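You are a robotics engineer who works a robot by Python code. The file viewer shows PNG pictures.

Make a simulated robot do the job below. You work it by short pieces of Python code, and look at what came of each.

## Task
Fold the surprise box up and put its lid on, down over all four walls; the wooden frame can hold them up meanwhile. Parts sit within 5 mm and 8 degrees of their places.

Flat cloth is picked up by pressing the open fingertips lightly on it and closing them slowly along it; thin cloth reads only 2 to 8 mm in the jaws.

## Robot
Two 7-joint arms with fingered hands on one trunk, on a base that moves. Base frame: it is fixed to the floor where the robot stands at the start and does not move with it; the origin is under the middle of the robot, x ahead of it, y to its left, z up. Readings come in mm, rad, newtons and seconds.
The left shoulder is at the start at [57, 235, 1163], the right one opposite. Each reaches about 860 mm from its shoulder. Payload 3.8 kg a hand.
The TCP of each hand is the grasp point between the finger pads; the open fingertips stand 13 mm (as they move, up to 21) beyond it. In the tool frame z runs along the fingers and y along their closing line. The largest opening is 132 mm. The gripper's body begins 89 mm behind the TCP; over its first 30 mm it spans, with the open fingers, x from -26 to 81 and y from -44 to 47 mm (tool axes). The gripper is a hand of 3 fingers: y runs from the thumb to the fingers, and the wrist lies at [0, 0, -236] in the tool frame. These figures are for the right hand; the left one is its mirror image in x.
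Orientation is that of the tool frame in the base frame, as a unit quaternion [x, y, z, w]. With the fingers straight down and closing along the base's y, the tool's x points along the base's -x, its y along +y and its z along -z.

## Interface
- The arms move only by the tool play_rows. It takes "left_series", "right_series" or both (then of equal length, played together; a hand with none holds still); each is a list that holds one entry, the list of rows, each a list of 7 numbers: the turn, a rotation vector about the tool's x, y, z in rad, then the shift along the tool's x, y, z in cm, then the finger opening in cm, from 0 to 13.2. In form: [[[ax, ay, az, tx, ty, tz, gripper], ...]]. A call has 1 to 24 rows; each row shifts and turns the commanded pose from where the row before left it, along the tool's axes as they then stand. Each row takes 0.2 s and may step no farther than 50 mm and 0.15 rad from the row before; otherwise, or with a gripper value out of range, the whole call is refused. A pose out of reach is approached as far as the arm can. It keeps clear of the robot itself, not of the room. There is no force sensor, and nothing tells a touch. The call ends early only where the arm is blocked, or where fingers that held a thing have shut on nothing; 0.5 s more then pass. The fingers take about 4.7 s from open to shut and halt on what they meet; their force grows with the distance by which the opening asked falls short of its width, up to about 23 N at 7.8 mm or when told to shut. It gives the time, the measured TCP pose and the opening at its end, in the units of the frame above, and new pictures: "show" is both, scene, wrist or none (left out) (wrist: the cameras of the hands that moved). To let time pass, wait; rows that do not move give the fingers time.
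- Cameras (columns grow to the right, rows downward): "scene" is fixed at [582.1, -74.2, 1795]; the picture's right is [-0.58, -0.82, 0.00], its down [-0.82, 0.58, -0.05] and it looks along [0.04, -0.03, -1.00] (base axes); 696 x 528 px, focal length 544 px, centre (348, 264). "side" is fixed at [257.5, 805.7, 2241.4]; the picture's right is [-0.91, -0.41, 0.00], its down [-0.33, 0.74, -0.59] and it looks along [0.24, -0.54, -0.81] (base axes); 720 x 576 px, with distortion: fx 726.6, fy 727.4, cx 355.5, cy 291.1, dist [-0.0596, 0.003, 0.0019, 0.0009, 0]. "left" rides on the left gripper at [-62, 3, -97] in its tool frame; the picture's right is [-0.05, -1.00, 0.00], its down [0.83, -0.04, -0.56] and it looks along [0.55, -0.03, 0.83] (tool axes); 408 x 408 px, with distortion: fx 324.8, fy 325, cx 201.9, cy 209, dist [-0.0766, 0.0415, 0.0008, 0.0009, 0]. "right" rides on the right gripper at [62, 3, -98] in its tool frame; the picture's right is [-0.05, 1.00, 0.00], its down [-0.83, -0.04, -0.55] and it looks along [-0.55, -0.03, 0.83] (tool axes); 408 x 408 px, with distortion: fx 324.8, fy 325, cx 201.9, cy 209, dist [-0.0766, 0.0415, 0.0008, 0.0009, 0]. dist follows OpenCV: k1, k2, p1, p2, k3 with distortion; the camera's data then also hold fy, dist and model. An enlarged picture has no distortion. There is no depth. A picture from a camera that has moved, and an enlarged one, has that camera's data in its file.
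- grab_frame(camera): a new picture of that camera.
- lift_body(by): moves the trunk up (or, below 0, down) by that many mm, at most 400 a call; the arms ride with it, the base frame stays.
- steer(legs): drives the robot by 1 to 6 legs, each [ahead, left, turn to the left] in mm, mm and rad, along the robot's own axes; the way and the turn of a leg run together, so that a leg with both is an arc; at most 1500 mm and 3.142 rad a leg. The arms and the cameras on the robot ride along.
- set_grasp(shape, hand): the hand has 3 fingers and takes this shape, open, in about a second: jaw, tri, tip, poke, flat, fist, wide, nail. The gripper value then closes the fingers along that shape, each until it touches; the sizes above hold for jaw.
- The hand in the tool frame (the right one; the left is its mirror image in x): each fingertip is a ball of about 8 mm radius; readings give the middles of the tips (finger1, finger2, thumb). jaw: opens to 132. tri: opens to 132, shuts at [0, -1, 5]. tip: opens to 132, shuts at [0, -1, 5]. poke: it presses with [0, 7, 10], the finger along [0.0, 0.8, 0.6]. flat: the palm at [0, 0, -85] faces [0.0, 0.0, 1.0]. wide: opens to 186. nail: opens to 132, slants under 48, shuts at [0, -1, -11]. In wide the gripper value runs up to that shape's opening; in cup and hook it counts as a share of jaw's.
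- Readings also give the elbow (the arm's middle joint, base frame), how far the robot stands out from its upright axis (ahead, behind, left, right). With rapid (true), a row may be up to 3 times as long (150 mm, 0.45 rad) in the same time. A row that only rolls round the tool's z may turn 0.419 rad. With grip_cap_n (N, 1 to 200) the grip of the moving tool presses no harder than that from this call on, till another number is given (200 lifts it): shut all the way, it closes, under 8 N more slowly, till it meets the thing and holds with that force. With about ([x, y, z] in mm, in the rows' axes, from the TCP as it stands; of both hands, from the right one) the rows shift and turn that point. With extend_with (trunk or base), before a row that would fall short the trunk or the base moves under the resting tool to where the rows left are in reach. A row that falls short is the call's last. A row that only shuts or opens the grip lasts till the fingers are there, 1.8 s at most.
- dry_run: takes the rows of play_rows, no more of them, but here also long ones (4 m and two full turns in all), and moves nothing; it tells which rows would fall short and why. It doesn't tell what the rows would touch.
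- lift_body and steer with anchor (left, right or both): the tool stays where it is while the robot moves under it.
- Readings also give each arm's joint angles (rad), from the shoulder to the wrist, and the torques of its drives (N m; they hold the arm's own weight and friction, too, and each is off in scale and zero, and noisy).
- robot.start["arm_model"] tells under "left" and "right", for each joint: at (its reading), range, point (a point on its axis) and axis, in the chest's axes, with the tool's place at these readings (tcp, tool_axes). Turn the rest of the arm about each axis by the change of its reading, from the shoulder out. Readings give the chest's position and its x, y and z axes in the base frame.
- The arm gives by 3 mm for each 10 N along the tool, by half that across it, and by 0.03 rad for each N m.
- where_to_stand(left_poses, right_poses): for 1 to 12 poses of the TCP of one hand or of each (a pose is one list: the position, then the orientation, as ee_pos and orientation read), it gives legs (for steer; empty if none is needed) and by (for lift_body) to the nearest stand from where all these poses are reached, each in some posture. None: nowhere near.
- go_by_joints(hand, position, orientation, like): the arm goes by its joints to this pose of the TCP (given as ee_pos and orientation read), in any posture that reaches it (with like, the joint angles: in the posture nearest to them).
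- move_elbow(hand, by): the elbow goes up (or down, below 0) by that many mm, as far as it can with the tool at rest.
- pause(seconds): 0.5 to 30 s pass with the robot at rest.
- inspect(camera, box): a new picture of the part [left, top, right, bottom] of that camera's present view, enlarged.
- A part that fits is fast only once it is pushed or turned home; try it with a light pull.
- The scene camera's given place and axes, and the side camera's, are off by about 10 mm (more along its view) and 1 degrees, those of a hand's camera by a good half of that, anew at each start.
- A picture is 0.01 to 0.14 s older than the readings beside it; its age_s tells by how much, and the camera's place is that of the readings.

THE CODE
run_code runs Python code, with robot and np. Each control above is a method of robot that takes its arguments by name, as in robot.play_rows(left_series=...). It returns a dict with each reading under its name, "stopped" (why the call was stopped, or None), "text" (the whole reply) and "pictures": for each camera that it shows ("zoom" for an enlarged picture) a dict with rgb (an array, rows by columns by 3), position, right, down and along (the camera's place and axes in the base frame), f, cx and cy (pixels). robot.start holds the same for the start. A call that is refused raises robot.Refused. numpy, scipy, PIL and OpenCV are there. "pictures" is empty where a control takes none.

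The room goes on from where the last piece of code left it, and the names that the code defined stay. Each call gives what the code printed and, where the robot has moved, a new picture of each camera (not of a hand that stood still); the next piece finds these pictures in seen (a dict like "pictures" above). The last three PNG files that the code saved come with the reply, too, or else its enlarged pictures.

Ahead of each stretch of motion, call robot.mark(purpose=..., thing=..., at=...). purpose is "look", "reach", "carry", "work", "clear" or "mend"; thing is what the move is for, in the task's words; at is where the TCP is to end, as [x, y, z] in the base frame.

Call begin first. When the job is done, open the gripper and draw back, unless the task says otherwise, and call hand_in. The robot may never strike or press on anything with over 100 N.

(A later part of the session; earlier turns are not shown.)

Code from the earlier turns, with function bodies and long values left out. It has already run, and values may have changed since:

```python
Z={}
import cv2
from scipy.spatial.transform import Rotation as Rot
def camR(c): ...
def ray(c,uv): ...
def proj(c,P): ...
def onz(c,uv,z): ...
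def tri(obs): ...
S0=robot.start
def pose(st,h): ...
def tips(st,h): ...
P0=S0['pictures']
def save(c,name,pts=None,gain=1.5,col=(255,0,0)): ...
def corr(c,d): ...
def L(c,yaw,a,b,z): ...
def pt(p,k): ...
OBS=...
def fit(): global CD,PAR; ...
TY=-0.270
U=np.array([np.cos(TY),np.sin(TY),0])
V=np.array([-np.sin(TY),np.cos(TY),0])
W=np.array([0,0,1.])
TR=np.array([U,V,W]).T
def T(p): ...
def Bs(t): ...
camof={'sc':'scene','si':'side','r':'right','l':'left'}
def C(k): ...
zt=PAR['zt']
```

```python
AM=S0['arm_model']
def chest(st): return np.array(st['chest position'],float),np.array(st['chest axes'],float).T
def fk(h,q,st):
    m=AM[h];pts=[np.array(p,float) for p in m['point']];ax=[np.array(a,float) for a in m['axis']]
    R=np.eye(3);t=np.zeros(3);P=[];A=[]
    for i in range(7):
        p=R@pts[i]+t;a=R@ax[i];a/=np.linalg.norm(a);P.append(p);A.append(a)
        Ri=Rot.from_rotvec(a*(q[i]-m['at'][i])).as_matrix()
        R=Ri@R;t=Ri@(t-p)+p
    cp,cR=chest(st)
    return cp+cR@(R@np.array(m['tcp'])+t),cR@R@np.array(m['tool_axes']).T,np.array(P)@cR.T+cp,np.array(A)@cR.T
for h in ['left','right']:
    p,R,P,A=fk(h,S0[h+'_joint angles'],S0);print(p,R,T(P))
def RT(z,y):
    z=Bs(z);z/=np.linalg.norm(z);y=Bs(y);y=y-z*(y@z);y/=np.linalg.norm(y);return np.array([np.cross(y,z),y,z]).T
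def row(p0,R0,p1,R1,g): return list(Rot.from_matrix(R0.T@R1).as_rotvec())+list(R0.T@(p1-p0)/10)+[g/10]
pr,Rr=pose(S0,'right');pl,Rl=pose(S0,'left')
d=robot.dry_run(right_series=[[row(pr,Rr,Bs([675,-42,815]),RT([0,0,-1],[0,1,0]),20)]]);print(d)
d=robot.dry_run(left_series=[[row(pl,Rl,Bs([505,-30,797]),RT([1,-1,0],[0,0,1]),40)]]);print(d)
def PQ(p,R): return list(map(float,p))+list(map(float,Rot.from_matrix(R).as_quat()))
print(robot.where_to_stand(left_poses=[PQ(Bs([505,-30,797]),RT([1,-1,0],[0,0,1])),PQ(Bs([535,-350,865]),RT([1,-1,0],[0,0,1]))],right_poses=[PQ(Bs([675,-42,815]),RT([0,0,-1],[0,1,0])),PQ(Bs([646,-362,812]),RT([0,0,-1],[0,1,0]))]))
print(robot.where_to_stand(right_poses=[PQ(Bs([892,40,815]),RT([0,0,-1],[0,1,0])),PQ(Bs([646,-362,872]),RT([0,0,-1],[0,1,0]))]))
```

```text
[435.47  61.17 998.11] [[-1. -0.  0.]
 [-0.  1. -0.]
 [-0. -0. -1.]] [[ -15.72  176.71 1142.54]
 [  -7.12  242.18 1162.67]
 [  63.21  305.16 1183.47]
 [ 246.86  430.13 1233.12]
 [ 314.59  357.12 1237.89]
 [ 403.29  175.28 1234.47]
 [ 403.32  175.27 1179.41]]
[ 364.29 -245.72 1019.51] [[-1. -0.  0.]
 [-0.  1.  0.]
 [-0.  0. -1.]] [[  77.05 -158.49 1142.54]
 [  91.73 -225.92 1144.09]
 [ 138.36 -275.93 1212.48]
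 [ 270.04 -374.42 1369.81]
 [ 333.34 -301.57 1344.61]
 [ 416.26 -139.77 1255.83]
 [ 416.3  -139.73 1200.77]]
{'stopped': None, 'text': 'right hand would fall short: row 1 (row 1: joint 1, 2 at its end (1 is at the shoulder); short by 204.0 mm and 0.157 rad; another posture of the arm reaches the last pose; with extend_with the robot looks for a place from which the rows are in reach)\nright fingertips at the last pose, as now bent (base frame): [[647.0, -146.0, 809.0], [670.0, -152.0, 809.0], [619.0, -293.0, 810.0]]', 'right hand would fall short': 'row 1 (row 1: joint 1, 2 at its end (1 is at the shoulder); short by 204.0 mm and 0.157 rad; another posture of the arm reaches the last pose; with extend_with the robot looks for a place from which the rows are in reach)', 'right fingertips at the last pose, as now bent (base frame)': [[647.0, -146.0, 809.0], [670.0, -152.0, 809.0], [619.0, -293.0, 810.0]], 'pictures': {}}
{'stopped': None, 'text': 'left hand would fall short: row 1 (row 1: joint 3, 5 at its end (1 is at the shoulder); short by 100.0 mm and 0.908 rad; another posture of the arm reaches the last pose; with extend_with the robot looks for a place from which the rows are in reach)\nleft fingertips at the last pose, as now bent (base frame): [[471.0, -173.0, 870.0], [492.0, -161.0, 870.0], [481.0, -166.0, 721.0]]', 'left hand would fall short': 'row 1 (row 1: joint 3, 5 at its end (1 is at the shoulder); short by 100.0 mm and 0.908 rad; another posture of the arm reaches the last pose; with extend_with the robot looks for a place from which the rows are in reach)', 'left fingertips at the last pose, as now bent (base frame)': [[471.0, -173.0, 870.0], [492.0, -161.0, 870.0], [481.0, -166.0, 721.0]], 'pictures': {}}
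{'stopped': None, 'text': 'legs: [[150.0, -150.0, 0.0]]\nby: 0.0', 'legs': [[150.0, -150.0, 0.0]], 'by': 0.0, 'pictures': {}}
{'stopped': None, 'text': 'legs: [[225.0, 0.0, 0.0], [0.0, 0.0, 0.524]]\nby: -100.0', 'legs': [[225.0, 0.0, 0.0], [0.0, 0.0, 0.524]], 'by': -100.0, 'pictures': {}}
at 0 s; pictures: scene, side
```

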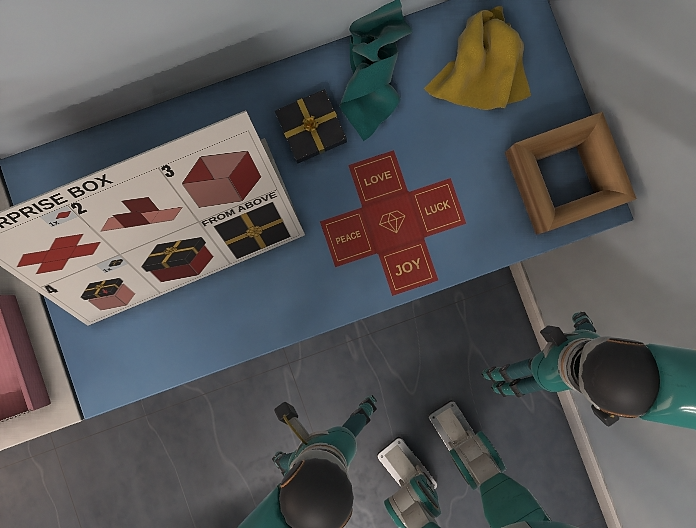

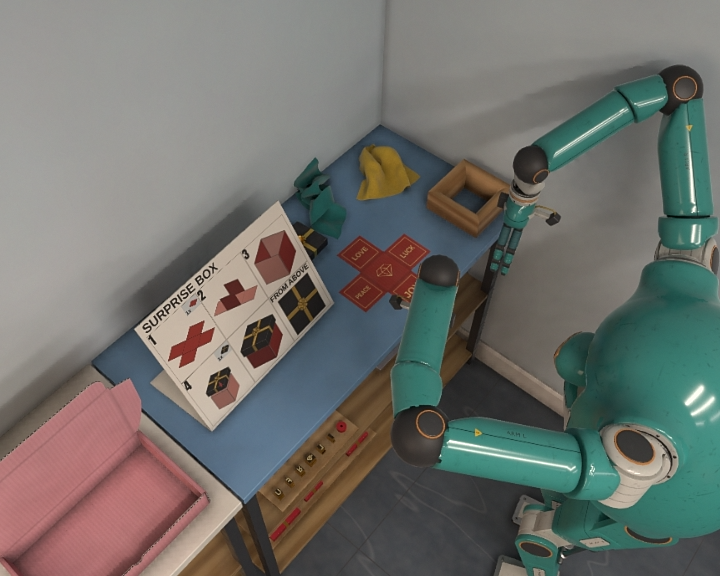

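```python
import time
def rod(a,t):
    K=np.array([[0,-a[2],a[1]],[a[2],0,-a[0]],[-a[1],a[0],0]]);return np.eye(3)+np.sin(t)*K+(1-np.cos(t))*K@K
def orth(R):
    u,_,v=np.linalg.svd(R);return u@v
MM={h:dict(p=np.array(AM[h]['point']),a=np.array(AM[h]['axis'])/np.linalg.norm(AM[h]['axis'],axis=1)[:,None],at=np.array(AM[h]['at']),rg=np.array(AM[h]['range']),tcp=np.array(AM[h]['tcp']),R=orth(np.array(AM[h]['tool_axes']).T)) for h in AM}
def fk(h,q,ch):
    m=MM[h];t,R=ch;P=[];A=[]
    for i in range(7):
        p=R@m['p'][i]+t;a=R@m['a'][i];P.append(p);A.append(a)
        Ri=rod(a,q[i]-m['at'][i]);R=Ri@R;t=Ri@(t-p)+p
    return R@m['tcp']+t,R@m['R'],np.array(P),np.array(A)
def chest(st): return np.array(st['chest position'],float),orth(np.array(st['chest axes'],float).T)
def rv(R): return cv2.Rodrigues(R)[0].ravel()
def ik(h,p,R,q0,ch,it=60):
    q=np.array(q0,float);rg=MM[h]['rg']
    for k in range(it):
        pp,RR,P,A=fk(h,q,ch)
        e=np.r_[(p-pp)/300,rv(R@RR.T)]
        if np.linalg.norm(e)<1e-3: return q,True
        J=np.vstack([np.cross(A,pp-P).T/300,A.T])
        dq=J.T@np.linalg.solve(J@J.T+1e-3*np.eye(6),e)
        lim=((q<=rg[:,0])&(dq<0))|((q>=rg[:,1])&(dq>0))
        if lim.any():
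            J[:,lim]=0;dq=J.T@np.linalg.solve(J@J.T+1e-3*np.eye(6),e)
        q=np.clip(q+dq*min(1,.4/max(1e-9,np.abs(dq).max())),rg[:,0],rg[:,1])
    return q,False
def marg(h,q): rg=MM[h]['rg'];return min((q-rg[:,0]).min(),(rg[:,1]-q).min())
rng=np.random.default_rng(0)
def sols(h,p,R,ch,n=60,show=True):
    out=[]
    for i in range(n):
        rg=MM[h]['rg'];q,ok=ik(h,p,R,rng.uniform(rg[:,0],rg[:,1]),ch,40)
        if ok and all(np.abs(q-o).max()>.35 for o in out): out.append(q)
    out.sort(key=lambda q:-marg(h,q))
    if show:
        for q in out[:12]: print(q,'m %.2f'%marg(h,q),'elb',T(fk(h,q,ch)[2][3]).round())
    return out
CH=chest(S0)
t0=time.time()
print('R blank');sols('right',Bs([675,-42,812]),RT([0,0,-1],[0,1,0]),CH)
print('R frame');sols('right',Bs([646,-362,812]),RT([0,0,-1],[0,1,0]),CH)
print('L pinch');sols('left',Bs([505,-30,797]),RT([1,-1,0],[0,0,1]),CH)
print('L blank');sols('left',Bs([675,-42,812]),RT([0,0,-1],[0,1,0]),CH)
print('R pinch');sols('right',Bs([505,-42,797]),RT([1,0,0],[0,0,1]),CH)
print(time.time()-t0)
```

```text
R blank
[ 1.85  0.66 -2.05  0.82  2.2  -1.11 -0.93] m 0.52 elb [ 441. -187. 1166.]
[ 1.87  0.65 -2.11  0.82 -0.88  1.09  2.2 ] m 0.45 elb [ 441. -183. 1170.]
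[ 1.37  0.54 -0.62  0.81 -2.21  1.65  2.21] m 0.36 elb [ 422. -201. 1043.]
[ 1.57 -0.07  1.29  0.82  2.15  1.62  1.51] m 0.33 elb [ 376.  -48. 1050.]
[ 1.33  0.46 -0.39  0.81  0.71 -1.72 -1.  ] m 0.29 elb [ 414. -187. 1027.]
[ 1.93  0.02  2.34  0.81 -1.89 -1.22 -1.69] m 0.23 elb [ 391.  -37. 1142.]
[ 1.96  0.57 -2.43  0.81  2.6  -1.   -1.06] m 0.14 elb [ 437. -158. 1187.]
[1.37 0.08 0.6  0.81 2.79 1.79 1.73] m 0.07 elb [ 384.  -98. 1010.]
[ 1.98  0.53 -2.54  0.81 -0.41  0.98  2.03] m 0.02 elb [ 434. -148. 1191.]
[ 1.3   0.3   0.    0.81 -2.85  1.8   1.99] m 0.02 elb [ 401. -155. 1008.]
[1.99 0.09 2.56 0.81 1.02 1.13 1.5 ] m 0.00 elb [ 398.  -47. 1161.]
R frame
[ 1.55  1.35 -1.73  1.1  -1.19  1.11  1.84] m 0.83 elb [ 377. -407. 1170.]
[ 1.35  1.35 -1.38  1.1   1.76 -1.23 -1.27] m 0.78 elb [ 368. -418. 1143.]
[ 1.32  1.35 -1.31  1.1  -1.41  1.25  1.88] m 0.76 elb [ 367. -420. 1138.]
[ 1.01  1.22 -0.67  1.09 -1.78  1.49  1.87] m 0.51 elb [ 354. -422. 1077.]
[ 0.97  1.18 -0.55  1.09  1.28 -1.55 -1.28] m 0.46 elb [ 353. -419. 1064.]
[1.54 0.3  1.72 1.11 1.92 1.56 0.75] m 0.44 elb [ 423. -162. 1061.]
[ 1.81  0.42  2.23  1.1  -1.72 -1.24 -2.43] m 0.34 elb [ 439. -168. 1142.]
[1.32 0.32 1.31 1.1  2.32 1.79 0.88] m 0.22 elb [ 404. -191. 1004.]
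[ 0.87  0.88  0.05  1.08  0.74 -1.82 -1.46] m 0.18 elb [ 352. -375.  995.]
[ 1.9   1.23 -2.43  1.09  2.43 -0.9  -1.48] m 0.14 elb [ 398. -365. 1215.]
[1.91 0.52 2.46 1.09 1.17 1.09 0.76] m 0.11 elb [ 441. -186. 1176.]
[ 0.92  0.68  0.39  1.09 -2.81  1.94  1.48] m 0.05 elb [ 360. -328.  968.]
L pinch
[ 0.98  0.42 -1.33  1.42  1.43  0.39 -0.61] m 0.82 elb [175. 361. 911.]
[ 0.79  0.34 -1.05  1.42  0.86  0.18 -0.27] m 0.74 elb [132. 340. 873.]
[ 0.71  0.28 -0.93  1.42  0.15  0.13  0.34] m 0.68 elb [113. 325. 859.]
[ 1.36  0.4  -1.89  1.42  1.85  0.83 -0.55] m 0.68 elb [255. 345. 995.]
[ 0.99  0.42 -1.35  1.42 -1.7  -0.41  2.53] m 0.47 elb [178. 361. 913.]
[ 0.45 -0.07 -0.4   1.4   1.56 -0.52 -1.58] m 0.33 elb [ 51. 217. 829.]
[ 1.61  0.25 -2.27  1.42 -1.03 -1.13  2.75] m 0.26 elb [ 294.  291. 1050.]
[ 0.82  0.35 -1.1   1.42 -2.13 -0.21  2.76] m 0.24 elb [138. 344. 879.]
[ 1.66  0.2  -2.35  1.41  2.17  1.19 -0.35] m 0.21 elb [ 299.  275. 1060.]
[ 0.67  0.24 -0.86  1.41  2.74 -0.14 -2.31] m 0.12 elb [102. 313. 851.]
[ 0.37 -0.36 -0.07  1.4  -1.87  0.83  1.48] m 0.04 elb [ 43. 136. 845.]
[ 0.73  0.29 -0.95  1.42 -2.82 -0.13 -2.95] m 0.04 elb [117. 328. 862.]
L blank
R pinch
[ 0.23  0.34 -0.73  1.83 -1.38 -1.1   1.58] m 0.68 elb [ 128. -304.  829.]
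[ 0.39  0.5  -0.95  1.84  1.91  1.34 -1.49] m 0.66 elb [ 192. -327.  848.]
[ 0.61  0.62 -1.22  1.85 -1.07 -1.59  1.76] m 0.42 elb [ 260. -329.  879.]
[ 0.02 -0.01 -0.4   1.82 -1.68 -0.66  1.56] m 0.39 elb [  35. -226.  825.]
[-0.06 -0.28 -0.19  1.82  1.11  0.37 -1.41] m 0.13 elb [  -4. -156.  842.]
[ 1.06  0.66 -1.75  1.85  2.45  1.97 -1.07] m 0.04 elb [ 362. -281.  950.]
[ 1.09  0.65 -1.8   1.85 -0.66 -1.99  2.11] m 0.02 elb [ 369. -275.  956.]
1.503239393234253
at 0 s; pictures: none, as the robot has not moved
```

```python
sc=corr(P0['scene'],CD['scene']);si=corr(P0['side'],CD['side'])
print('feet',onz(sc,(378,455),20),onz(sc,(400,439),20),onz(sc,(430,416),20),onz(sc,(453,402),20))
print('knee',tri([(sc,(510,500)),(P0['left'],(258,255))]))
print('sign top',T(tri([(sc,(246,112)),(si,(278,202))])[0]), 'bottom',T(tri([(sc,(299,238)),(si,(330,307))])[0]))
def chest_at(u,v,hd,dz=0):
    Rz=rod(W,hd+TY);return Bs([u,v,0])+Rz@np.array([10,0,1148.2+dz]),Rz@CH[1]
def swivel(h,p,R,q0,ch,n=14):
    q,ok=ik(h,p,R,q0,ch)
    if not ok: return []
    out=[q]
    for s in (1,-1):
        qq=q.copy();prev=None
        for i in range(n):
            pp,RR,P,A=fk(h,qq,ch);J=np.vstack([np.cross(A,pp-P).T/300,A.T]);nn=np.linalg.svd(J)[2][-1]
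            nn=nn*(s*np.sign(nn[2]) if prev is None else np.sign(nn@prev));prev=nn
            qq,ok=ik(h,p,R,qq+.2*nn,ch,8)
            if not ok or marg(h,qq)<0.02: break
            out.append(qq)
    return out
def Rhold(yaw,up=1): return RT([np.cos(yaw),np.sin(yaw),0],[0,0,up])
def Rdown(yaw): return RT([0,0,-1],[-np.sin(yaw),np.cos(yaw),0])
qR0=np.array(S0['right_joint angles']);qL0=np.array(S0['left_joint angles'])
for (u,v,hd,dz) in [(196,162,-.26,0),(196,162,-.26,-80),(160,150,-.26,-80),(200,150,-.4,0),(190,150,-.4,-80),(215,140,-.5,0)]:
    ch=chest_at(u,v,hd,dz);print('stance',u,v,hd,dz)
    for nm,h,p,R,q0 in [('Rblank','right',[675,-42,812],Rdown(0),[1.5,.8,-1.5,1.1,1.8,-1.2,-1]),('Rframe','right',[646,-362,812],Rdown(0),[1.5,1.2,-1.5,1.1,1.8,-1.2,-1]),('RframeHi','right',[646,-362,950],Rdown(0),[1.5,1.2,-1.5,1.1,1.8,-1.2,-1]),
       ('Lpinch','left',[505,-100,797],Rhold(-1.0),[1,.4,-1.3,1.4,-1.4,-.4,2]),('Lframe','left',[535,-340,862],Rhold(-1.0),[1,.4,-1.3,1.4,1.4,.4,-.6])]:
        s=swivel(h,Bs(p),R,q0,ch)
        if not s: print('  ',nm,'none');continue
        q=max(s,key=lambda q:marg(h,q));print('  ',nm,q,'m %.2f'%marg(h,q),T(fk(h,q,ch)[2][3]).round(),'min v %.0f'%min(T(fk(h,x,ch)[2][3])[1] for x in s))
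        if nm=='Rblank': print('     flip elbow min v %.0f'%min(T(fk(h,qR0+(q-qR0)*t,ch)[2][3])[1] for t in np.linspace(0,1,21)))
```

```text
feet [107.22 143.18  20.  ] [107.57  56.43  20.  ] [111.08 -64.46  20.  ] [ 104.44 -150.74   20.  ]
knee (array([ -26.95, -104.1 ,  501.87]), [4.1, 4.1])
sign top [ 859.46  126.6  1062.91] bottom [707.83 130.95 800.12]
stance 196 162 -0.26 0
   Rblank [ 1.82  0.69 -1.72  1.47  1.68 -1.15 -0.71] m 0.85 [ 475. -230. 1167.] min v -245
     flip elbow min v -406
   Rframe [ 1.6   1.16 -1.65  1.18  1.81 -1.17 -1.51] m 0.84 [ 368. -349. 1159.] min v -355
   RframeHi [ 2.    1.25 -1.91  1.24  2.01 -1.31 -1.54] m 0.66 [ 355. -343. 1250.] min v -362
   Lpinch [ 0.82  0.29 -1.53  1.69 -1.16 -0.96  1.76] m 0.70 [470. 374. 868.] min v 137
   Lframe [ 1.31 -0.4  -1.48  0.7   2.23  0.79 -1.1 ] m 0.00 [427. 136. 972.] min v 136
stance 196 162 -0.26 -80
   Rblank [ 2.01  0.76 -1.78  1.53  1.86 -1.18 -0.74] m 0.78 [ 467. -229. 1153.] min v -252
     flip elbow min v -405
   Rframe [ 1.82  1.23 -1.77  1.24  1.91 -1.25 -1.52] m 0.75 [ 359. -350. 1132.] min v -362
   RframeHi [ 2.13  1.26 -1.89  1.18  2.03 -1.48 -1.57] m 0.53 [ 348. -335. 1200.] min v -355
   Lpinch [ 0.44  0.18 -1.09  1.94 -0.93 -0.59  1.06] m 0.57 [358. 393. 744.] min v 107
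   Lframe [ 1.6  -0.26 -1.58  1.03  2.67  0.97 -1.22] m 0.14 [484. 133. 955.] min v 124
stance 160 150 -0.26 -80
   Rblank [ 2.01  0.65 -1.78  1.32  1.91 -1.22 -0.83] m 0.78 [ 447. -211. 1143.] min v -231
     flip elbow min v -417
   Rframe [ 1.82  1.1  -1.77  1.07  1.94 -1.28 -1.55] m 0.72 [ 357. -339. 1122.] min v -350
   RframeHi [ 2.17  1.11 -2.04  1.    2.17 -1.45 -1.64] m 0.53 [ 351. -316. 1205.] min v -341
   Lpinch [ 0.42  0.2  -0.97  1.94 -0.8  -0.48  0.95] m 0.57 [322. 388. 745.] min v 110
   Lframe [ 1.52 -0.19 -1.48  1.06  2.58  0.88 -1.29] m 0.21 [464. 143. 938.] min v 116
stance 200 150 -0.4 0
   Rblank [ 1.85  0.47 -1.7   1.3   1.72 -1.18 -0.8 ] m 0.83 [ 457. -215. 1158.] min v -227
     flip elbow min v -413
   Rframe [ 1.66  0.92 -1.64  1.03  1.81 -1.21 -1.55] m 0.79 [ 364. -338. 1146.] min v -343
   RframeHi [ 2.01  1.01 -1.89  1.1   2.05 -1.33 -1.58] m 0.67 [ 354. -333. 1245.] min v -351
   Lpinch [ 0.45  0.32 -1.19  1.79 -1.34 -0.72  1.6 ] m 0.72 [415. 394. 832.] min v 109
   Lframe [ 1.38 -0.18 -1.61  1.    2.47  1.03 -1.14] m 0.22 [493. 120. 980.] min v 88
stance 190 150 -0.4 -80
   Rblank [ 2.04  0.51 -1.76  1.3   1.92 -1.22 -0.85] m 0.79 [ 444. -208. 1141.] min v -227
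     flip elbow min v -413
   Rframe [ 1.85  0.95 -1.76  1.03  1.94 -1.29 -1.57] m 0.71 [ 357. -333. 1119.] min v -343
   RframeHi [ 2.18  0.96 -2.02  0.96  2.2  -1.45 -1.67] m 0.54 [ 353. -308. 1206.] min v -334
   Lpinch [ 0.15  0.1  -0.84  2.03 -0.82 -0.4   0.73] m 0.48 [293. 380. 739.] min v 83
   Lframe [ 1.36 -0.09 -1.35  1.25  2.52  1.   -1.48] m 0.32 [508. 138. 901.] min v 110
stance 215 140 -0.5 0
   Rblank [ 1.87  0.35 -1.69  1.24  1.72 -1.19 -0.82] m 0.75 [ 452. -211. 1154.] min v -221
     flip elbow min v -413
   Rframe [ 1.76  0.79 -1.78  0.98  1.91 -1.17 -1.58] m 0.78 [ 369. -332. 1156.] min v -340
   RframeHi [ 2.03  0.88 -1.89  1.06  2.07 -1.33 -1.59] m 0.68 [ 354. -330. 1244.] min v -349
   Lpinch [ 0.19  0.27 -1.    1.86 -1.51 -0.57  1.55] m 0.66 [377. 397. 824.] min v 127
   Lframe [ 1.33 -0.06 -1.57  1.18  2.46  1.15 -1.23] m 0.35 [532. 109. 967.] min v 71
at 0 s; pictures: none, as the robot has not moved
```

```python
ST=(212,148,-.5);ch=chest_at(*ST)
Rz=rod(W,ST[2]+TY);o=Bs([ST[0],ST[1],0])
def rel(p,R): return PQ(Rz.T@(Bs(p)-o)+[2.8,.6,0],Rz.T@R)
for nm,p,R in [('pre',[450,-75,800],Rhold(-1)),('pinch',[503,-125,797],Rhold(-1)),('frame',[538,-360,862],Rhold(-1)),('pinch .8',[503,-125,797],Rhold(-.8)),('frame .8',[538,-360,862],Rhold(-.8))]:
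    print(nm,np.array(rel(p,R)),robot.where_to_stand(left_poses=[rel(p,R)])['text'].replace('\n',' '))
for nm,p,R in [('b',[675,-42,808],Rdown(0)),('f',[646,-362,808],Rdown(0)),('fh',[646,-362,1000],Rdown(0))]:
    print(nm,robot.where_to_stand(right_poses=[rel(p,R)])['text'].replace('\n',' '))
def jpath(h,q0,q1,ch,n=9):
    for t in np.linspace(0,1,n):
        p,R,P,A=fk(h,q0+(q1-q0)*t,ch);print('%.2f'%t,'tcp',T(p).round(),'z',T(R[:,2]),'y',T(R[:,1]),'wr',T(P[5]).round(),'elb',T(P[3]).round())
s=swivel('left',Bs([455,-85,830]),Rhold(-.9),[.5,.3,-1.2,1.8,-1.4,-.6,1.6],ch)
for q in sorted(s,key=lambda q:q[0]): print(q,T(fk('left',q,ch)[2][3]).round())
q=max(s,key=lambda q:marg('left',q));print(q);jpath('left',qL0,q,ch)
s=swivel('right',Bs([650,-70,950]),Rdown(0),[1.8,.5,-1.7,1.2,1.8,-1.2,-.8],ch)
q=max(s,key=lambda q:marg('right',q));print(q);jpath('right',qR0,q,ch)
```

```text
pre [318.58 -81.   800.     0.61   0.36   0.36   0.61] legs: [[-75.0, 0.0, 0.0]] by: 0.0
pinch [389.06 -99.47 797.     0.61   0.36   0.36   0.61] legs: [] by: 0.0
frame [ 532.44 -288.92  862.      0.61    0.36    0.36    0.61] legs: [[75.0, -75.0, 0.0]] by: 0.0
pinch .8 [389.06 -99.47 797.     0.57   0.42   0.42   0.57] legs: [] by: 0.0
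frame .8 [ 532.44 -288.92  862.      0.57    0.42    0.42    0.57] legs: [[0.0, -150.0, 0.0]] by: 0.0
b legs: [[0.0, 75.0, 0.0]] by: -100.0
f legs: [[75.0, 0.0, 0.0]] by: -100.0
fh legs: [[150.0, 0.0, 0.0]] by: 0.0
[-0.39 -0.19 -0.76  1.92 -2.76 -0.13  2.25] [162. 356. 881.]
[-0.37 -0.17 -0.77  1.92 -2.61 -0.14  2.12] [167. 359. 878.]
[-0.36 -0.16 -0.78  1.92 -2.47 -0.16  1.98] [172. 362. 875.]
[-0.34 -0.14 -0.79  1.92 -2.32 -0.18  1.85] [178. 366. 871.]
[-0.31 -0.11 -0.81  1.92 -2.17 -0.21  1.73] [186. 371. 866.]
[-0.27 -0.08 -0.83  1.92 -2.03 -0.25  1.61] [198. 377. 860.]
[-0.22 -0.03 -0.87  1.93 -1.89 -0.32  1.51] [215. 384. 852.]
[-0.16  0.02 -0.91  1.93 -1.77 -0.41  1.44] [239. 391. 843.]
[-0.07  0.08 -0.98  1.93 -1.67 -0.52  1.4 ] [269. 397. 834.]
[ 0.02  0.14 -1.05  1.94 -1.59 -0.64  1.39] [302. 399. 827.]
[ 0.12  0.2  -1.13  1.94 -1.52 -0.77  1.39] [337. 398. 823.]
[ 0.22  0.25 -1.21  1.94 -1.46 -0.9   1.41] [372. 392. 822.]
[ 0.33  0.28 -1.3   1.94 -1.4  -1.02  1.43] [406. 382. 824.]
[ 0.44  0.31 -1.39  1.95 -1.34 -1.14  1.46] [439. 369. 829.]
[ 0.55  0.32 -1.48  1.95 -1.28 -1.26  1.49] [469. 352. 836.]
[ 0.66  0.33 -1.58  1.95 -1.22 -1.38  1.53] [496. 333. 847.]
[ 0.77  0.32 -1.67  1.95 -1.16 -1.5   1.58] [519. 310. 860.]
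[ 0.87  0.31 -1.76  1.95 -1.09 -1.61  1.63] [538. 286. 874.]
[ 0.98  0.28 -1.85  1.94 -1.02 -1.72  1.69] [553. 260. 891.]
[ 1.08  0.24 -1.93  1.94 -0.94 -1.82  1.76] [564. 233. 909.]
[ 1.18  0.2  -2.01  1.94 -0.85 -1.91  1.84] [570. 206. 927.]
[ 0.12  0.2  -1.13  1.94 -1.52 -0.77  1.39]
0.00 tcp [621.  -6. 998.] z [-0. -0. -1.] y [ 0.48  0.88 -0.  ] wr [ 621.   -6. 1234.] elb [ 686.  286. 1233.]
0.12 tcp [552. -52. 919.] z [-0.27 -0.17 -0.95] y [ 0.27  0.93 -0.24] wr [ 617.  -12. 1143.] elb [ 693.  277. 1158.]
0.25 tcp [476. -90. 872.] z [-0.51 -0.35 -0.78] y [-0.07  0.93 -0.37] wr [ 597.   -7. 1057.] elb [ 684.  278. 1081.]
0.38 tcp [ 410. -122.  857.] z [-0.65 -0.54 -0.53] y [-0.44  0.84 -0.32] wr [563.   6. 982.] elb [ 658.  289. 1006.]
0.50 tcp [ 369. -149.  864.] z [-0.63 -0.73 -0.25] y [-0.74  0.67 -0.07] wr [518.  25. 922.] elb [617. 307. 939.]
0.62 tcp [ 360. -165.  878.] z [-0.45 -0.89  0.01] y [-0.85  0.43  0.29] wr [466.  46. 877.] elb [560. 330. 884.]
0.75 tcp [ 382. -165.  883.] z [-0.13 -0.98  0.15] y [-0.73  0.19  0.66] wr [412.  67. 847.] elb [492. 355. 846.]
0.88 tcp [ 420. -140.  867.] z [ 0.26 -0.95  0.15] y [-0.4   0.03  0.92] wr [358.  85. 833.] elb [416. 378. 825.]
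1.00 tcp [455. -85. 830.] z [ 0.62 -0.78 -0.  ] y [ 0. -0.  1.] wr [308. 100. 830.] elb [337. 398. 823.]
[ 2.15  0.58 -1.72  1.45  1.97 -1.27 -0.86]
0.00 tcp [ 411. -241. 1020.] z [ 0. -0. -1.] y [0.48 0.88 0.  ] wr [ 411. -241. 1256.] elb [ 142. -308. 1370.]
0.12 tcp [ 412. -318. 1053.] z [ 0.2   0.05 -0.98] y [0.65 0.74 0.17] wr [ 364. -329. 1285.] elb [  69. -334. 1336.]
0.25 tcp [ 415. -361. 1051.] z [ 0.36  0.16 -0.92] y [0.69 0.61 0.37] wr [ 331. -398. 1268.] elb [  34. -363. 1274.]
0.38 tcp [ 445. -363. 1022.] z [ 0.44  0.3  -0.85] y [0.66 0.53 0.53] wr [ 342. -435. 1222.] elb [  47. -390. 1205.]
0.50 tcp [ 501. -322.  990.] z [ 0.42  0.46 -0.78] y [0.59 0.52 0.62] wr [ 401. -431. 1175.] elb [ 104. -408. 1152.]
0.62 tcp [ 561. -246.  969.] z [ 0.3   0.56 -0.77] y [0.5  0.6  0.63] wr [ 489. -379. 1151.] elb [ 192. -406. 1132.]
0.75 tcp [ 604. -159.  956.] z [ 0.14  0.54 -0.83] y [0.36 0.75 0.55] wr [ 572. -287. 1152.] elb [ 287. -377. 1149.]
0.88 tcp [629. -93. 946.] z [ 0.01  0.35 -0.94] y [0.18 0.92 0.34] wr [ 626. -175. 1168.] elb [ 367. -320. 1199.]
1.00 tcp [650. -70. 950.] z [ 0.  0. -1.] y [0. 1. 0.] wr [ 650.  -70. 1186.] elb [ 415. -238. 1264.]
at 0 s; pictures: scene, side
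```

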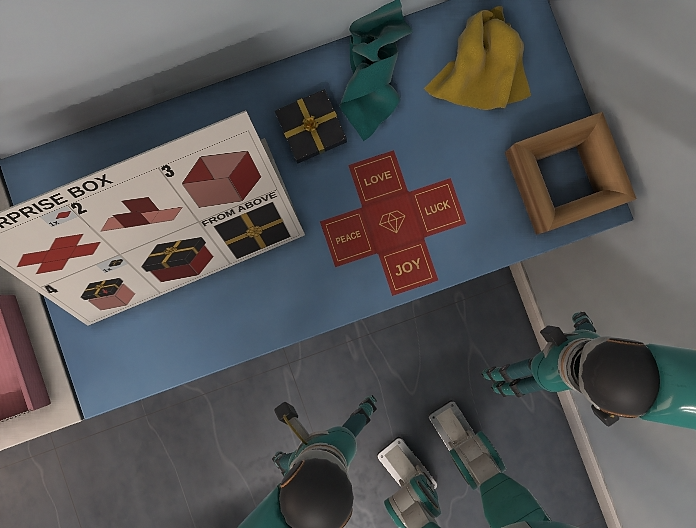

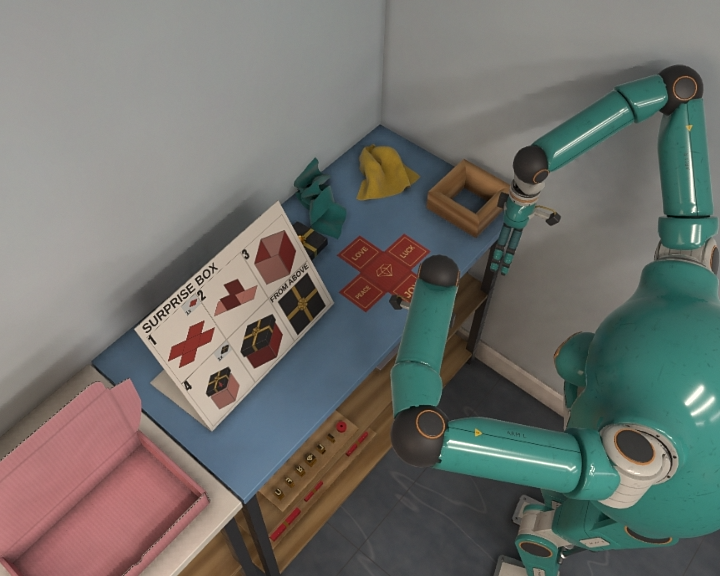

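```python
ST=(215,172,-.47);ch=chest_at(*ST)
Rz=rod(W,ST[2]+TY);o=Bs([ST[0],ST[1],0])
def dr(h,p,R):
    x=rel(p,R);p0,R0=pose(S0,h)
    d=robot.dry_run(**{h+'_series':[[row(p0,R0,np.array(x[:3]),Rot.from_quat(x[3:]).as_matrix(),40)]]})
    return str(np.round(x[:3]))+d['text'].split('\n')[0]
for nm,p,R in [('pre',[450,-65,800],Rhold(-.9)),('pre2',[460,-100,800],Rhold(-.9)),('pinch',[503,-125,797],Rhold(-.9)),('frame',[538,-360,862],Rhold(-.9)),('frame hi',[538,-350,940],Rhold(-.9))]:
    print(nm,dr('left',p,R))
    s=swivel('left',Bs(p),R,[.8,.2,-1.3,1.5,-1.2,-.8,1.6],ch);q=max(s,key=lambda q:marg('left',q));print('   ',q,T(fk('left',q,ch)[2][3]).round())
for nm,p,R in [('b',[675,-42,808],Rdown(0)),('f',[646,-362,808],Rdown(0)),('fh',[646,-362,1000],Rdown(0)),('via',[535,-100,980],Rdown(0))]:
    print(nm,dr('right',p,R))
s=swivel('right',Bs([535,-100,980]),Rdown(0),[1.8,.5,-1.7,1.2,1.8,-1.2,-.8],ch)
q=max(s,key=lambda q:marg('right',q));print(q);jpath('right',qR0,q,ch)
```

```text
pre [ 320. -104.  800.]left hand would fall short: row 1 (row 1: the arm would meet the robot's body; short by 154.0 mm and 1.292 rad; another posture of the arm reaches the last pose; with extend_with the robot looks for a place from which the rows are in reach)
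    [ 0.55  0.28 -1.52  1.82 -1.33 -1.24  1.59] [458. 374. 834.]
pre2 [ 344. -131.  800.]left hand would fall short: row 1 (row 1: the arm would meet the robot's body; short by 150.0 mm and 1.222 rad; another posture of the arm reaches the last pose; with extend_with the robot looks for a place from which the rows are in reach)
    [ 0.71  0.22 -1.58  1.73 -1.2  -1.33  1.64] [485. 325. 847.]
pinch [ 394. -134.  797.]every row is in reach
    [ 0.88  0.22 -1.62  1.66 -1.05 -1.36  1.75] [527. 293. 874.]
frame [ 532. -327.  862.]left hand would fall short: row 1 (row 1: the arm would meet the other arm; short by 235.0 mm and 1.309 rad; the last pose is in reach with the trunk moved by -50.0 mm; with extend_with the robot looks for a place from which the rows are in reach)
    [ 1.27 -0.4  -1.31  0.62 -0.92 -0.94  1.94] [434. 102. 968.]
frame hi [ 527. -319.  940.]left hand would fall short: row 1 (row 1: the arm would meet the other arm; short by 193.0 mm and 1.152 rad; another posture of the arm reaches the last pose; with extend_with the robot looks for a place from which the rows are in reach)
    [ 1.62 -0.2  -1.6   1.05 -0.35 -1.23  1.91] [ 511.   90. 1041.]
b [510.  18. 808.]right hand would fall short: row 1 (row 1: joint 2 at its end (1 is at the shoulder); short by 268.0 mm and 0.349 rad; another posture of the arm reaches the last pose; with extend_with the robot looks for a place from which the rows are in reach)
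f [ 629. -280.  808.]right hand would fall short: row 1 (row 1: joint 1, 2 at its end (1 is at the shoulder); short by 177.0 mm and 0.244 rad; another posture of the arm reaches the last pose; with extend_with the robot looks for a place from which the rows are in reach)
fh [ 629. -280. 1000.]right hand would fall short: row 1 (row 1: joint 1, 2 at its end (1 is at the shoulder); short by 120.0 mm and 0.209 rad; another posture of the arm reaches the last pose; with extend_with the robot looks for a place from which the rows are in reach)
via [411. -97. 980.]right hand would fall short: row 1 (row 1: joint 2 at its end (1 is at the shoulder); short by 70.0 mm and 0.209 rad; another posture of the arm reaches the last pose; with extend_with the robot looks for a place from which the rows are in reach)
[ 2.42  0.96 -2.01  2.01  2.05 -1.07 -0.79]
0.00 tcp [ 426. -211. 1020.] z [ 0. -0. -1.] y [0.45 0.89 0.  ] wr [ 425. -211. 1256.] elb [ 159. -286. 1370.]
0.12 tcp [ 418. -269. 1046.] z [ 0.16  0.04 -0.99] y [0.6  0.79 0.13] wr [ 380. -279. 1279.] elb [  90. -305. 1348.]
0.25 tcp [ 419. -293. 1046.] z [ 0.3   0.14 -0.94] y [0.64 0.7  0.31] wr [ 349. -327. 1269.] elb [  52. -329. 1301.]
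0.38 tcp [ 441. -281. 1030.] z [ 0.37  0.29 -0.88] y [0.6  0.65 0.46] wr [ 353. -349. 1239.] elb [  54. -356. 1247.]
0.50 tcp [ 477. -236. 1013.] z [ 0.36  0.43 -0.83] y [0.51 0.66 0.56] wr [ 392. -337. 1209.] elb [  96. -378. 1207.]
0.62 tcp [ 510. -172. 1001.] z [ 0.27  0.51 -0.82] y [0.39 0.72 0.57] wr [ 447. -292. 1194.] elb [ 163. -385. 1197.]
0.75 tcp [ 527. -111.  990.] z [ 0.13  0.48 -0.87] y [0.25 0.83 0.5 ] wr [ 496. -224. 1195.] elb [ 237. -371. 1221.]
0.88 tcp [531. -81. 978.] z [ 0.03  0.3  -0.95] y [0.11 0.95 0.3 ] wr [ 525. -153. 1203.] elb [ 297. -332. 1276.]
1.00 tcp [ 535. -100.  980.] z [ 0.  0. -1.] y [0. 1. 0.] wr [ 535. -100. 1216.] elb [ 327. -269. 1348.]
at 0 s; pictures: scene, side
```

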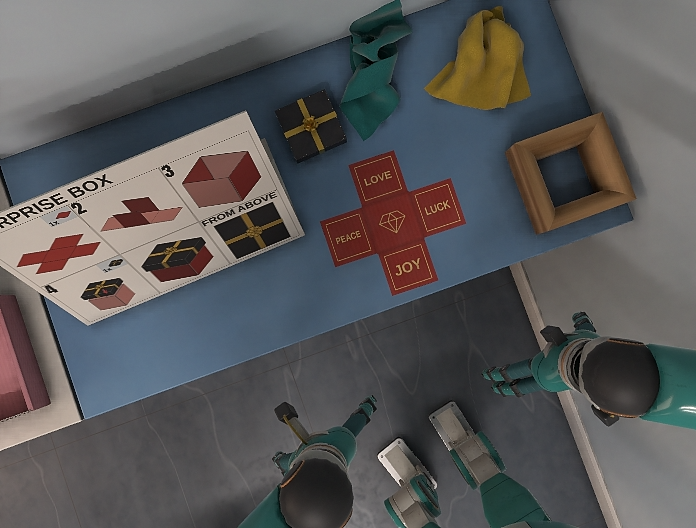

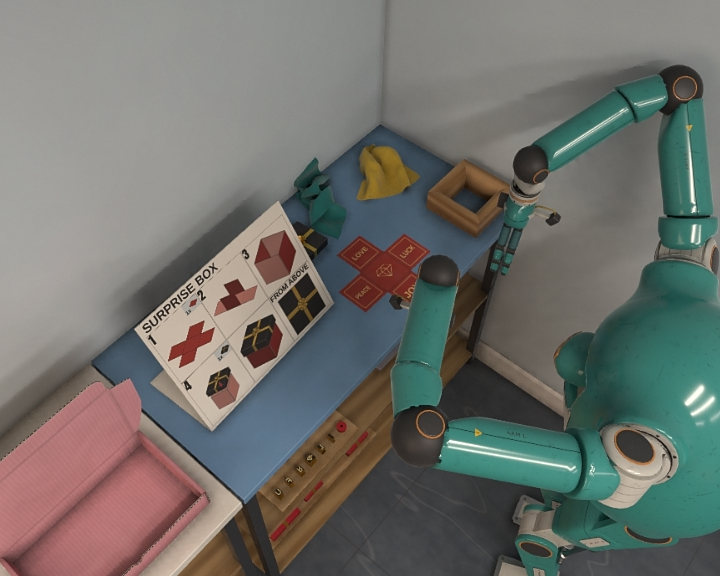

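```python
robot.mark(purpose='reach',thing='surprise box',at=[float(x) for x in Bs([675,-42,810])])
st=robot.lift_body(by=-90)
print(st['text'])
```

```text
time_s: 2.5
left_ee_pos: [436.5, 61.1, 913.9]
left_orientation: [-0.001, 1.0, -0.003, -0.004]
left_grip_width: 131.9
left_shape: jaw
left_fingertips: [[-11.8, 74.3, 4.7], [11.6, 74.2, 4.9], [-0.2, -74.9, 4.4]]
left_joint angles: [1.934, 0.885, -1.038, 1.957, -1.443, 1.773, -0.051]
left_joint torques: [17.83, 2.66, 6.04, -0.98, -0.17, -0.13, -0.04]
left_elbow: [391.3, 351.5, 1087.8]
right_ee_pos: [366.3, -235.4, 935.0]
right_orientation: [0.001, 1.0, -0.003, -0.002]
right_grip_width: 131.9
right_shape: jaw
right_fingertips: [[11.9, 73.4, 5.0], [-12.6, 74.2, 4.9], [0.0, -74.8, 3.9]]
right_joint angles: [0.045, 2.363, 0.646, 2.229, 2.176, -1.211, -0.59]
right_joint torques: [7.15, 3.18, 5.97, -2.04, 0.02, -0.04, 0.01]
right_elbow: [190.2, -456.7, 1261.7]
trunk travel left (down, up): [-365.0, 117.0]
robot x, y, heading: [2.8, 0.3, 0.002]
stands out: [524.0, 280.0, 415.0, 532.0]
chest position: [43.0, 0.1, 1062.8]
chest axes: [[0.8846, -0.0007, -0.4663], [0.0004, 1.0, -0.0007], [0.4663, 0.0004, 0.8846]]
stopped: the arm was blocked; the commanded pose is now the measured one
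the right hand was carried 12.0 mm aside
at 2 s; pictures: scene, right, left, side
```

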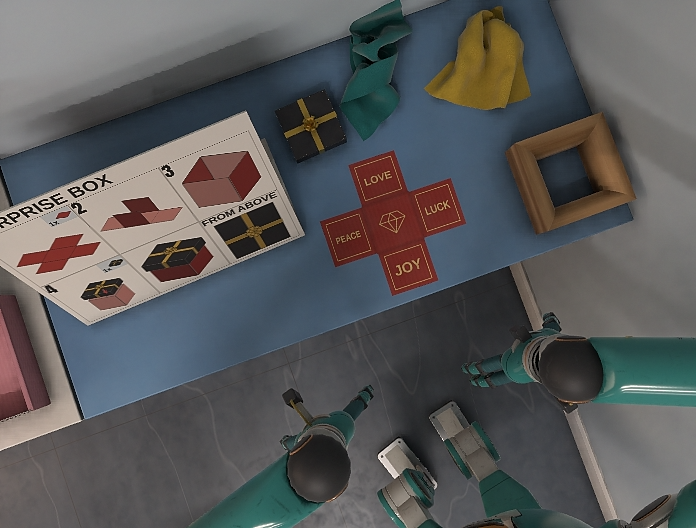

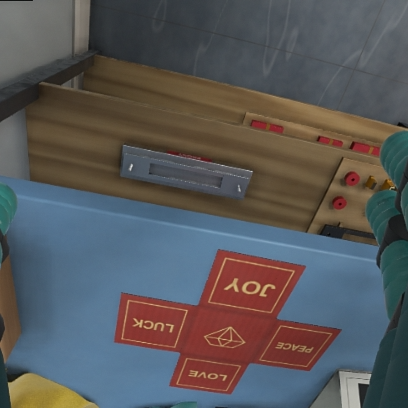

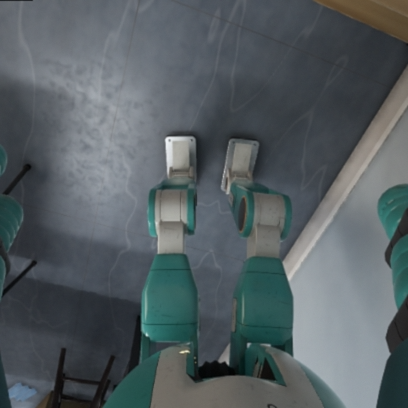

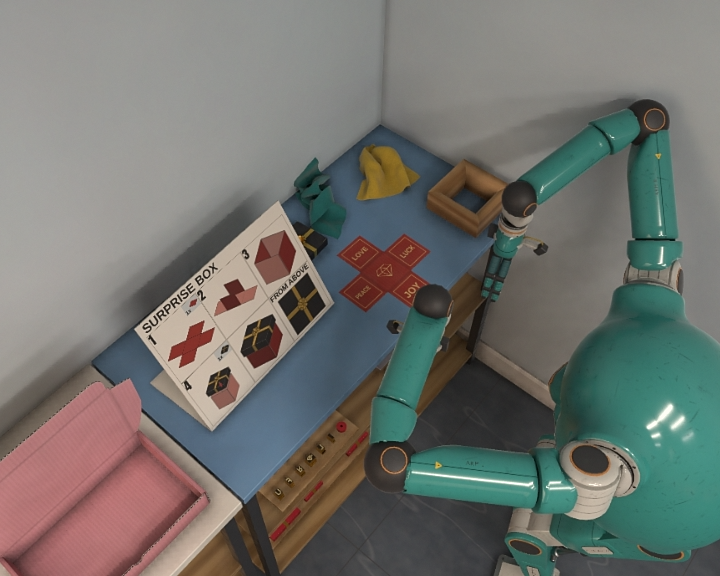

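```python
S1=st;CH=chest(S1)
Z['r_blank1']=robot.inspect(camera='right',box=[108,168,348,408])['pictures']['zoom']
def chest_at(u,v,hd,dz=0):
    Rz=rod(W,hd+TY);return Bs([u,v,0])+Rz@np.array([40.2,0,1062.8+dz]),Rz@CH[1]
qR0=np.array(S1['right_joint angles']);qL0=np.array(S1['left_joint angles'])
print(T(fk('right',qR0,CH)[2]),T(fk('right',qR0,CH)[3][3]))
for (u,v,hd) in [(190,205,-.47),(215,205,-.55),(235,200,-.65),(250,195,-.75),(230,190,-.75)]:
    ch=chest_at(u,v,hd);print('stance',u,v,hd)
    for nm,h,p,R,q0 in [('via','right',[520,-110,950],Rdown(0),[2,.8,-1.5,1.8,1.8,-1.2,-1]),('Rblank','right',[675,-42,812],Rdown(0),[1.8,.8,-1.5,1.1,1.8,-1.2,-1]),('Rframe','right',[646,-362,812],Rdown(0),[1.5,1.2,-1.5,1.1,1.8,-1.2,-1]),('RframeHi','right',[646,-362,1000],Rdown(0),[2,1.2,-1.5,1.1,1.8,-1.2,-1]),
       ('Lpinch','left',[503,-125,797],Rhold(-1.0),[1,.4,-1.3,1.4,-1.4,-.8,2]),('Lframe','left',[538,-355,862],Rhold(-1.0),[1.3,.1,-1.3,1.2,-.7,-1,1.9])]:
        s=swivel(h,Bs(p),R,q0,ch)
        if not s: print('  ',nm,'none');continue
        q=max(s,key=lambda q:marg(h,q));print('  ',nm,q,'m %.2f'%marg(h,q),T(fk(h,q,ch)[2][3]).round(),'min v %.0f'%min(T(fk(h,x,ch)[2][3])[1] for x in s), 'wrist in chest',((fk(h,q,ch)[2][5]-ch[0])@ch[1]).round())
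        if nm=='via': print('     flip min v',np.min([T(fk(h,qR0+(q-qR0)*t,ch)[2])[:,1] for t in np.linspace(0,1,21)],axis=0))
```

```text
[[ 104.79 -151.35 1053.59]
 [ 123.92 -217.66 1053.25]
 [ 171.26 -275.   1115.1 ]
 [ 303.62 -389.33 1260.71]
 [ 356.48 -306.74 1242.44]
 [ 415.74 -127.3  1170.14]
 [ 415.67 -127.63 1115.08]] [-0.45  0.46  0.77]
stance 190 205 -0.47
   via [ 2.42  1.2  -1.6   2.02  1.98 -1.45 -0.77] m 0.50 [ 294. -305. 1210.] min v -321 wrist in chest [ 293. -131.  294.]
     flip min v [  23.76  -44.77 -140.18 -364.5  -354.16 -291.02 -276.74]
   Rblank [ 2.26  0.62 -1.79  1.39  1.91 -1.22 -0.89] m 0.71 [ 437. -197. 1143.] min v -218 wrist in chest [453.  -0. 222.]
   Rframe [ 2.1   0.97 -1.87  0.93  2.02 -1.3  -1.72] m 0.70 [ 363. -293. 1115.] min v -305 wrist in chest [ 558. -299.  278.]
   RframeHi [ 2.45  0.91 -2.11  0.7   2.27 -1.61 -1.87] m 0.40 [ 369. -253. 1206.] min v -275 wrist in chest [ 470. -299.  444.]
   Lpinch [ 0.76  0.22 -1.13  1.92 -1.03 -0.92  1.22] m 0.59 [458. 356. 743.] min v 86 wrist in chest [ 287.  -33. -149.]
   Lframe [ 1.85 -0.13 -1.62  1.02 -0.34 -1.1   1.94] m 0.27 [518. 104. 963.] min v 57 wrist in chest [ 377. -222.  -29.]
stance 215 205 -0.55
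   via [ 2.32  1.14 -1.45  2.03  1.95 -1.51 -0.74] m 0.48 [ 298. -310. 1193.] min v -321 wrist in chest [ 283. -109.  288.]
     flip min v [  26.51  -41.37 -137.23 -362.56 -353.9  -299.66 -286.38]
   Rblank [ 2.19  0.58 -1.66  1.42  1.81 -1.29 -0.86] m 0.71 [ 438. -209. 1123.] min v -220 wrist in chest [432.  30. 212.]
   Rframe [ 2.12  0.91 -1.87  0.96  2.02 -1.29 -1.72] m 0.70 [ 363. -293. 1117.] min v -305 wrist in chest [ 559. -258.  278.]
   RframeHi [ 2.47  0.86 -2.09  0.73  2.28 -1.59 -1.87] m 0.41 [ 369. -253. 1210.] min v -278 wrist in chest [ 471. -258.  444.]
   Lpinch [ 0.6   0.16 -1.06  1.96 -1.14 -0.87  1.14] m 0.55 [444. 357. 731.] min v 112 wrist in chest [ 270.  -28. -158.]
   Lframe [ 1.82 -0.07 -1.6   1.13 -0.34 -1.22  1.9 ] m 0.34 [552.  89. 958.] min v 37 wrist in chest [ 372. -206.  -31.]
stance 235 200 -0.65
   via [ 2.34  1.04 -1.44  2.02  1.95 -1.5  -0.76] m 0.50 [ 296. -307. 1196.] min v -319 wrist in chest [273. -74. 284.]
     flip min v [  26.56  -40.02 -136.19 -362.15 -357.69 -317.55 -304.09]
   Rblank [ 2.21  0.47 -1.64  1.4   1.81 -1.3  -0.87] m 0.71 [ 436. -206. 1122.] min v -217 wrist in chest [411.  74. 200.]
   Rframe [ 2.14  0.79 -1.87  0.92  2.03 -1.3  -1.73] m 0.70 [ 364. -288. 1116.] min v -300 wrist in chest [ 562. -198.  280.]
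   RframeHi [ 2.47  0.74 -2.07  0.68  2.3  -1.6  -1.89] m 0.41 [ 371. -247. 1207.] min v -271 wrist in chest [ 474. -199.  446.]
   Lpinch [ 0.43  0.12 -0.99  2.01 -1.25 -0.82  1.1 ] m 0.50 [431. 359. 727.] min v 142 wrist in chest [ 255.  -15. -166.]
   Lframe [ 1.78  0.03 -1.58  1.28 -0.35 -1.35  1.85] m 0.43 [588.  67. 951.] min v 11 wrist in chest [ 372. -177.  -31.]
stance 250 195 -0.75
   via [ 2.45  0.95 -1.56  1.98  2.   -1.41 -0.82] m 0.51 [ 285. -292. 1222.] min v -314 wrist in chest [265. -39. 280.]
     flip min v [  28.34  -36.36 -132.3  -358.18 -358.33 -333.48 -319.22]
   Rblank [ 2.24  0.36 -1.63  1.35  1.81 -1.31 -0.9 ] m 0.70 [ 430. -198. 1119.] min v -209 wrist in chest [389. 117. 189.]
   Rframe [ 2.15  0.66 -1.86  0.83  2.04 -1.32 -1.77] m 0.69 [ 366. -278. 1110.] min v -288 wrist in chest [ 563. -137.  281.]
   RframeHi [ 2.46  0.59 -2.06  0.56  2.34 -1.63 -1.95] m 0.37 [ 379. -234. 1197.] min v -253 wrist in chest [ 476. -137.  447.]
   Lpinch [ 0.27  0.07 -0.93  2.06 -1.38 -0.76  1.1 ] m 0.45 [417. 363. 732.] min v 160 wrist in chest [ 242.   -3. -173.]
   Lframe [ 1.74  0.13 -1.56  1.41 -0.36 -1.47  1.82] m 0.53 [617.  44. 944.] min v -15 wrist in chest [ 374. -147.  -30.]
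stance 230 190 -0.75
   via [ 2.45  0.89 -1.56  1.91  2.   -1.42 -0.84] m 0.52 [ 282. -289. 1220.] min v -309 wrist in chest [275. -22. 285.]
     flip min v [  23.34  -41.36 -137.56 -364.07 -367.96 -348.05 -332.62]
   Rblank [ 2.24  0.29 -1.62  1.23  1.83 -1.32 -0.96] m 0.68 [ 421. -185. 1114.] min v -195 wrist in chest [399. 134. 194.]
   Rframe [ 2.14  0.56 -1.86  0.67  2.07 -1.36 -1.83] m 0.64 [ 368. -263. 1098.] min v -271 wrist in chest [ 573. -120.  286.]
   RframeHi none
   Lpinch [ 0.19  0.03 -0.82  2.09 -1.34 -0.61  1.04] m 0.43 [374. 367. 738.] min v 142 wrist in chest [ 252.   14. -167.]
   Lframe [ 1.64  0.18 -1.45  1.45 -0.46 -1.41  1.73] m 0.58 [610.  59. 920.] min v -19 wrist in chest [ 383. -130.  -25.]
at 2 s; pictures: 046_zoom.png
```

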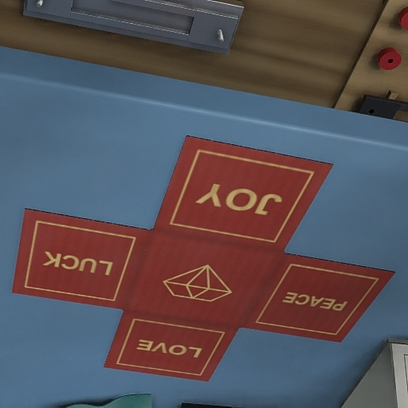

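```python
for uv in [(39,158),(43,252),(69,338),(116,346),(141,305)]: print(uv,T(onz(P0['left'],uv,0)))
z=robot.inspect(camera='left',box=[0,130,278,408])['pictures']['zoom'];save(z,'a.png',gain=2)
for k,uv in {(-2,-1):(186,136),(-2,1):(334,164),(-1,2):(395,271),(1,2):(344,342),(2,1):(208,381),(2,-1):(104,366),(1,-2):(11,292),(-1,-2):(24,208)}.items(): OBS.append(('right','r_blank1',('B',)+k,uv,1))
x0=PAR;fit()
```

```text
(39, 158) [-212.07  612.36    0.  ]
(43, 252) [-689.09  571.9     0.  ]
(69, 338) [-1316.32   398.83     0.  ]
(116, 346) [-1301.17   129.86     0.  ]
(141, 305) [-896.75   68.74    0.  ]
zt 803.548±2.447; bx 635.606±1.382; by -218.781±1.547; byaw -0.296±0.004; bw 43.708±0.205; bl 124.673±0.501; fx 523.552±1.794; fy -514.639±2.055; fyaw -0.272±0.004; fo 79.895±0.350; fi 46.083±0.586; fh 61.246±0.579; lx 861.935±2.155; ly -197.822±2.223; lyaw -0.203±0.004; ls 48.850±0.222; lh 24.203±0.331
scene [ 8.36  0.64 13.09] [ 0.15 -0.17  0.17]
side [2.25 3.43 6.02] [-0.4  -0.01 -0.51]
right [5.   3.52 1.61] [ 0.24 -0.21  0.06]
left [0. 0. 0.] [0. 0. 0.]
rms 0.6341555642019353
r_blank1 ('B', 1, 2) [-2.57 -0.75]
at 2 s; pictures: a.png
```

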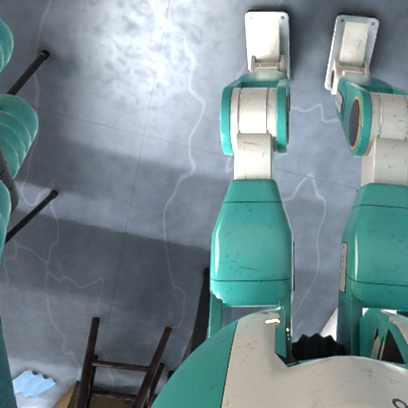

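```python
def F(x): return [float(a) for a in x]
def rep(st):
    x,y,hd=st['robot x, y, heading']
    print('t',st['time_s'],'stopped',st['stopped'],'base',T([x,y,0])[:2],'%.3f'%(hd-TY),'chest z',st['chest position'][2])
    for h in ['left','right']:
        p,R=pose(st,h);print(' ',h,T(p),'z',T(R[:,2]).round(3).tolist(),'y',T(R[:,1]).round(3).tolist(),'g',st[h+'_grip_width'],'elb',T(st[h+'_elbow']).round());print('    q',st[h+'_joint angles'],'tq',st[h+'_joint torques'])
    for l in st['text'].split('\n'):
        if not l.startswith(('left_','right_','time_s','trunk travel','robot x','stands out','chest ')): print('  !',l)
robot.mark(purpose='reach',thing='surprise box',at=F(Bs([675,-42,810])))
st=robot.steer(legs=[[125,175,0]]);rep(st)
S2=st
```

```text
t 4.8 stopped None base [ 78.37 196.73] 0.268 chest z 1063.7
  left [480.58 373.52 913.7 ] z [-0.007, -0.006, -1.0] y [-0.267, 0.964, -0.004] g 131.9 elb [ 360.  642. 1087.]
    q [1.932, 0.885, -1.038, 1.957, -1.443, 1.773, -0.051] tq [18.82, 2.38, 6.16, -1.13, -0.18, 0.12, 0.02]
  right [491.34  69.58 934.1 ] z [-0.003, -0.005, -1.0] y [-0.265, 0.964, -0.004] g 131.9 elb [ 377. -191. 1259.]
    q [0.045, 2.363, 0.646, 2.229, 2.176, -1.213, -0.59] tq [8.11, 3.08, 5.96, -2.07, 0.03, 0.01, -0.01]
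at 5 s; pictures: scene, right, left, side
```

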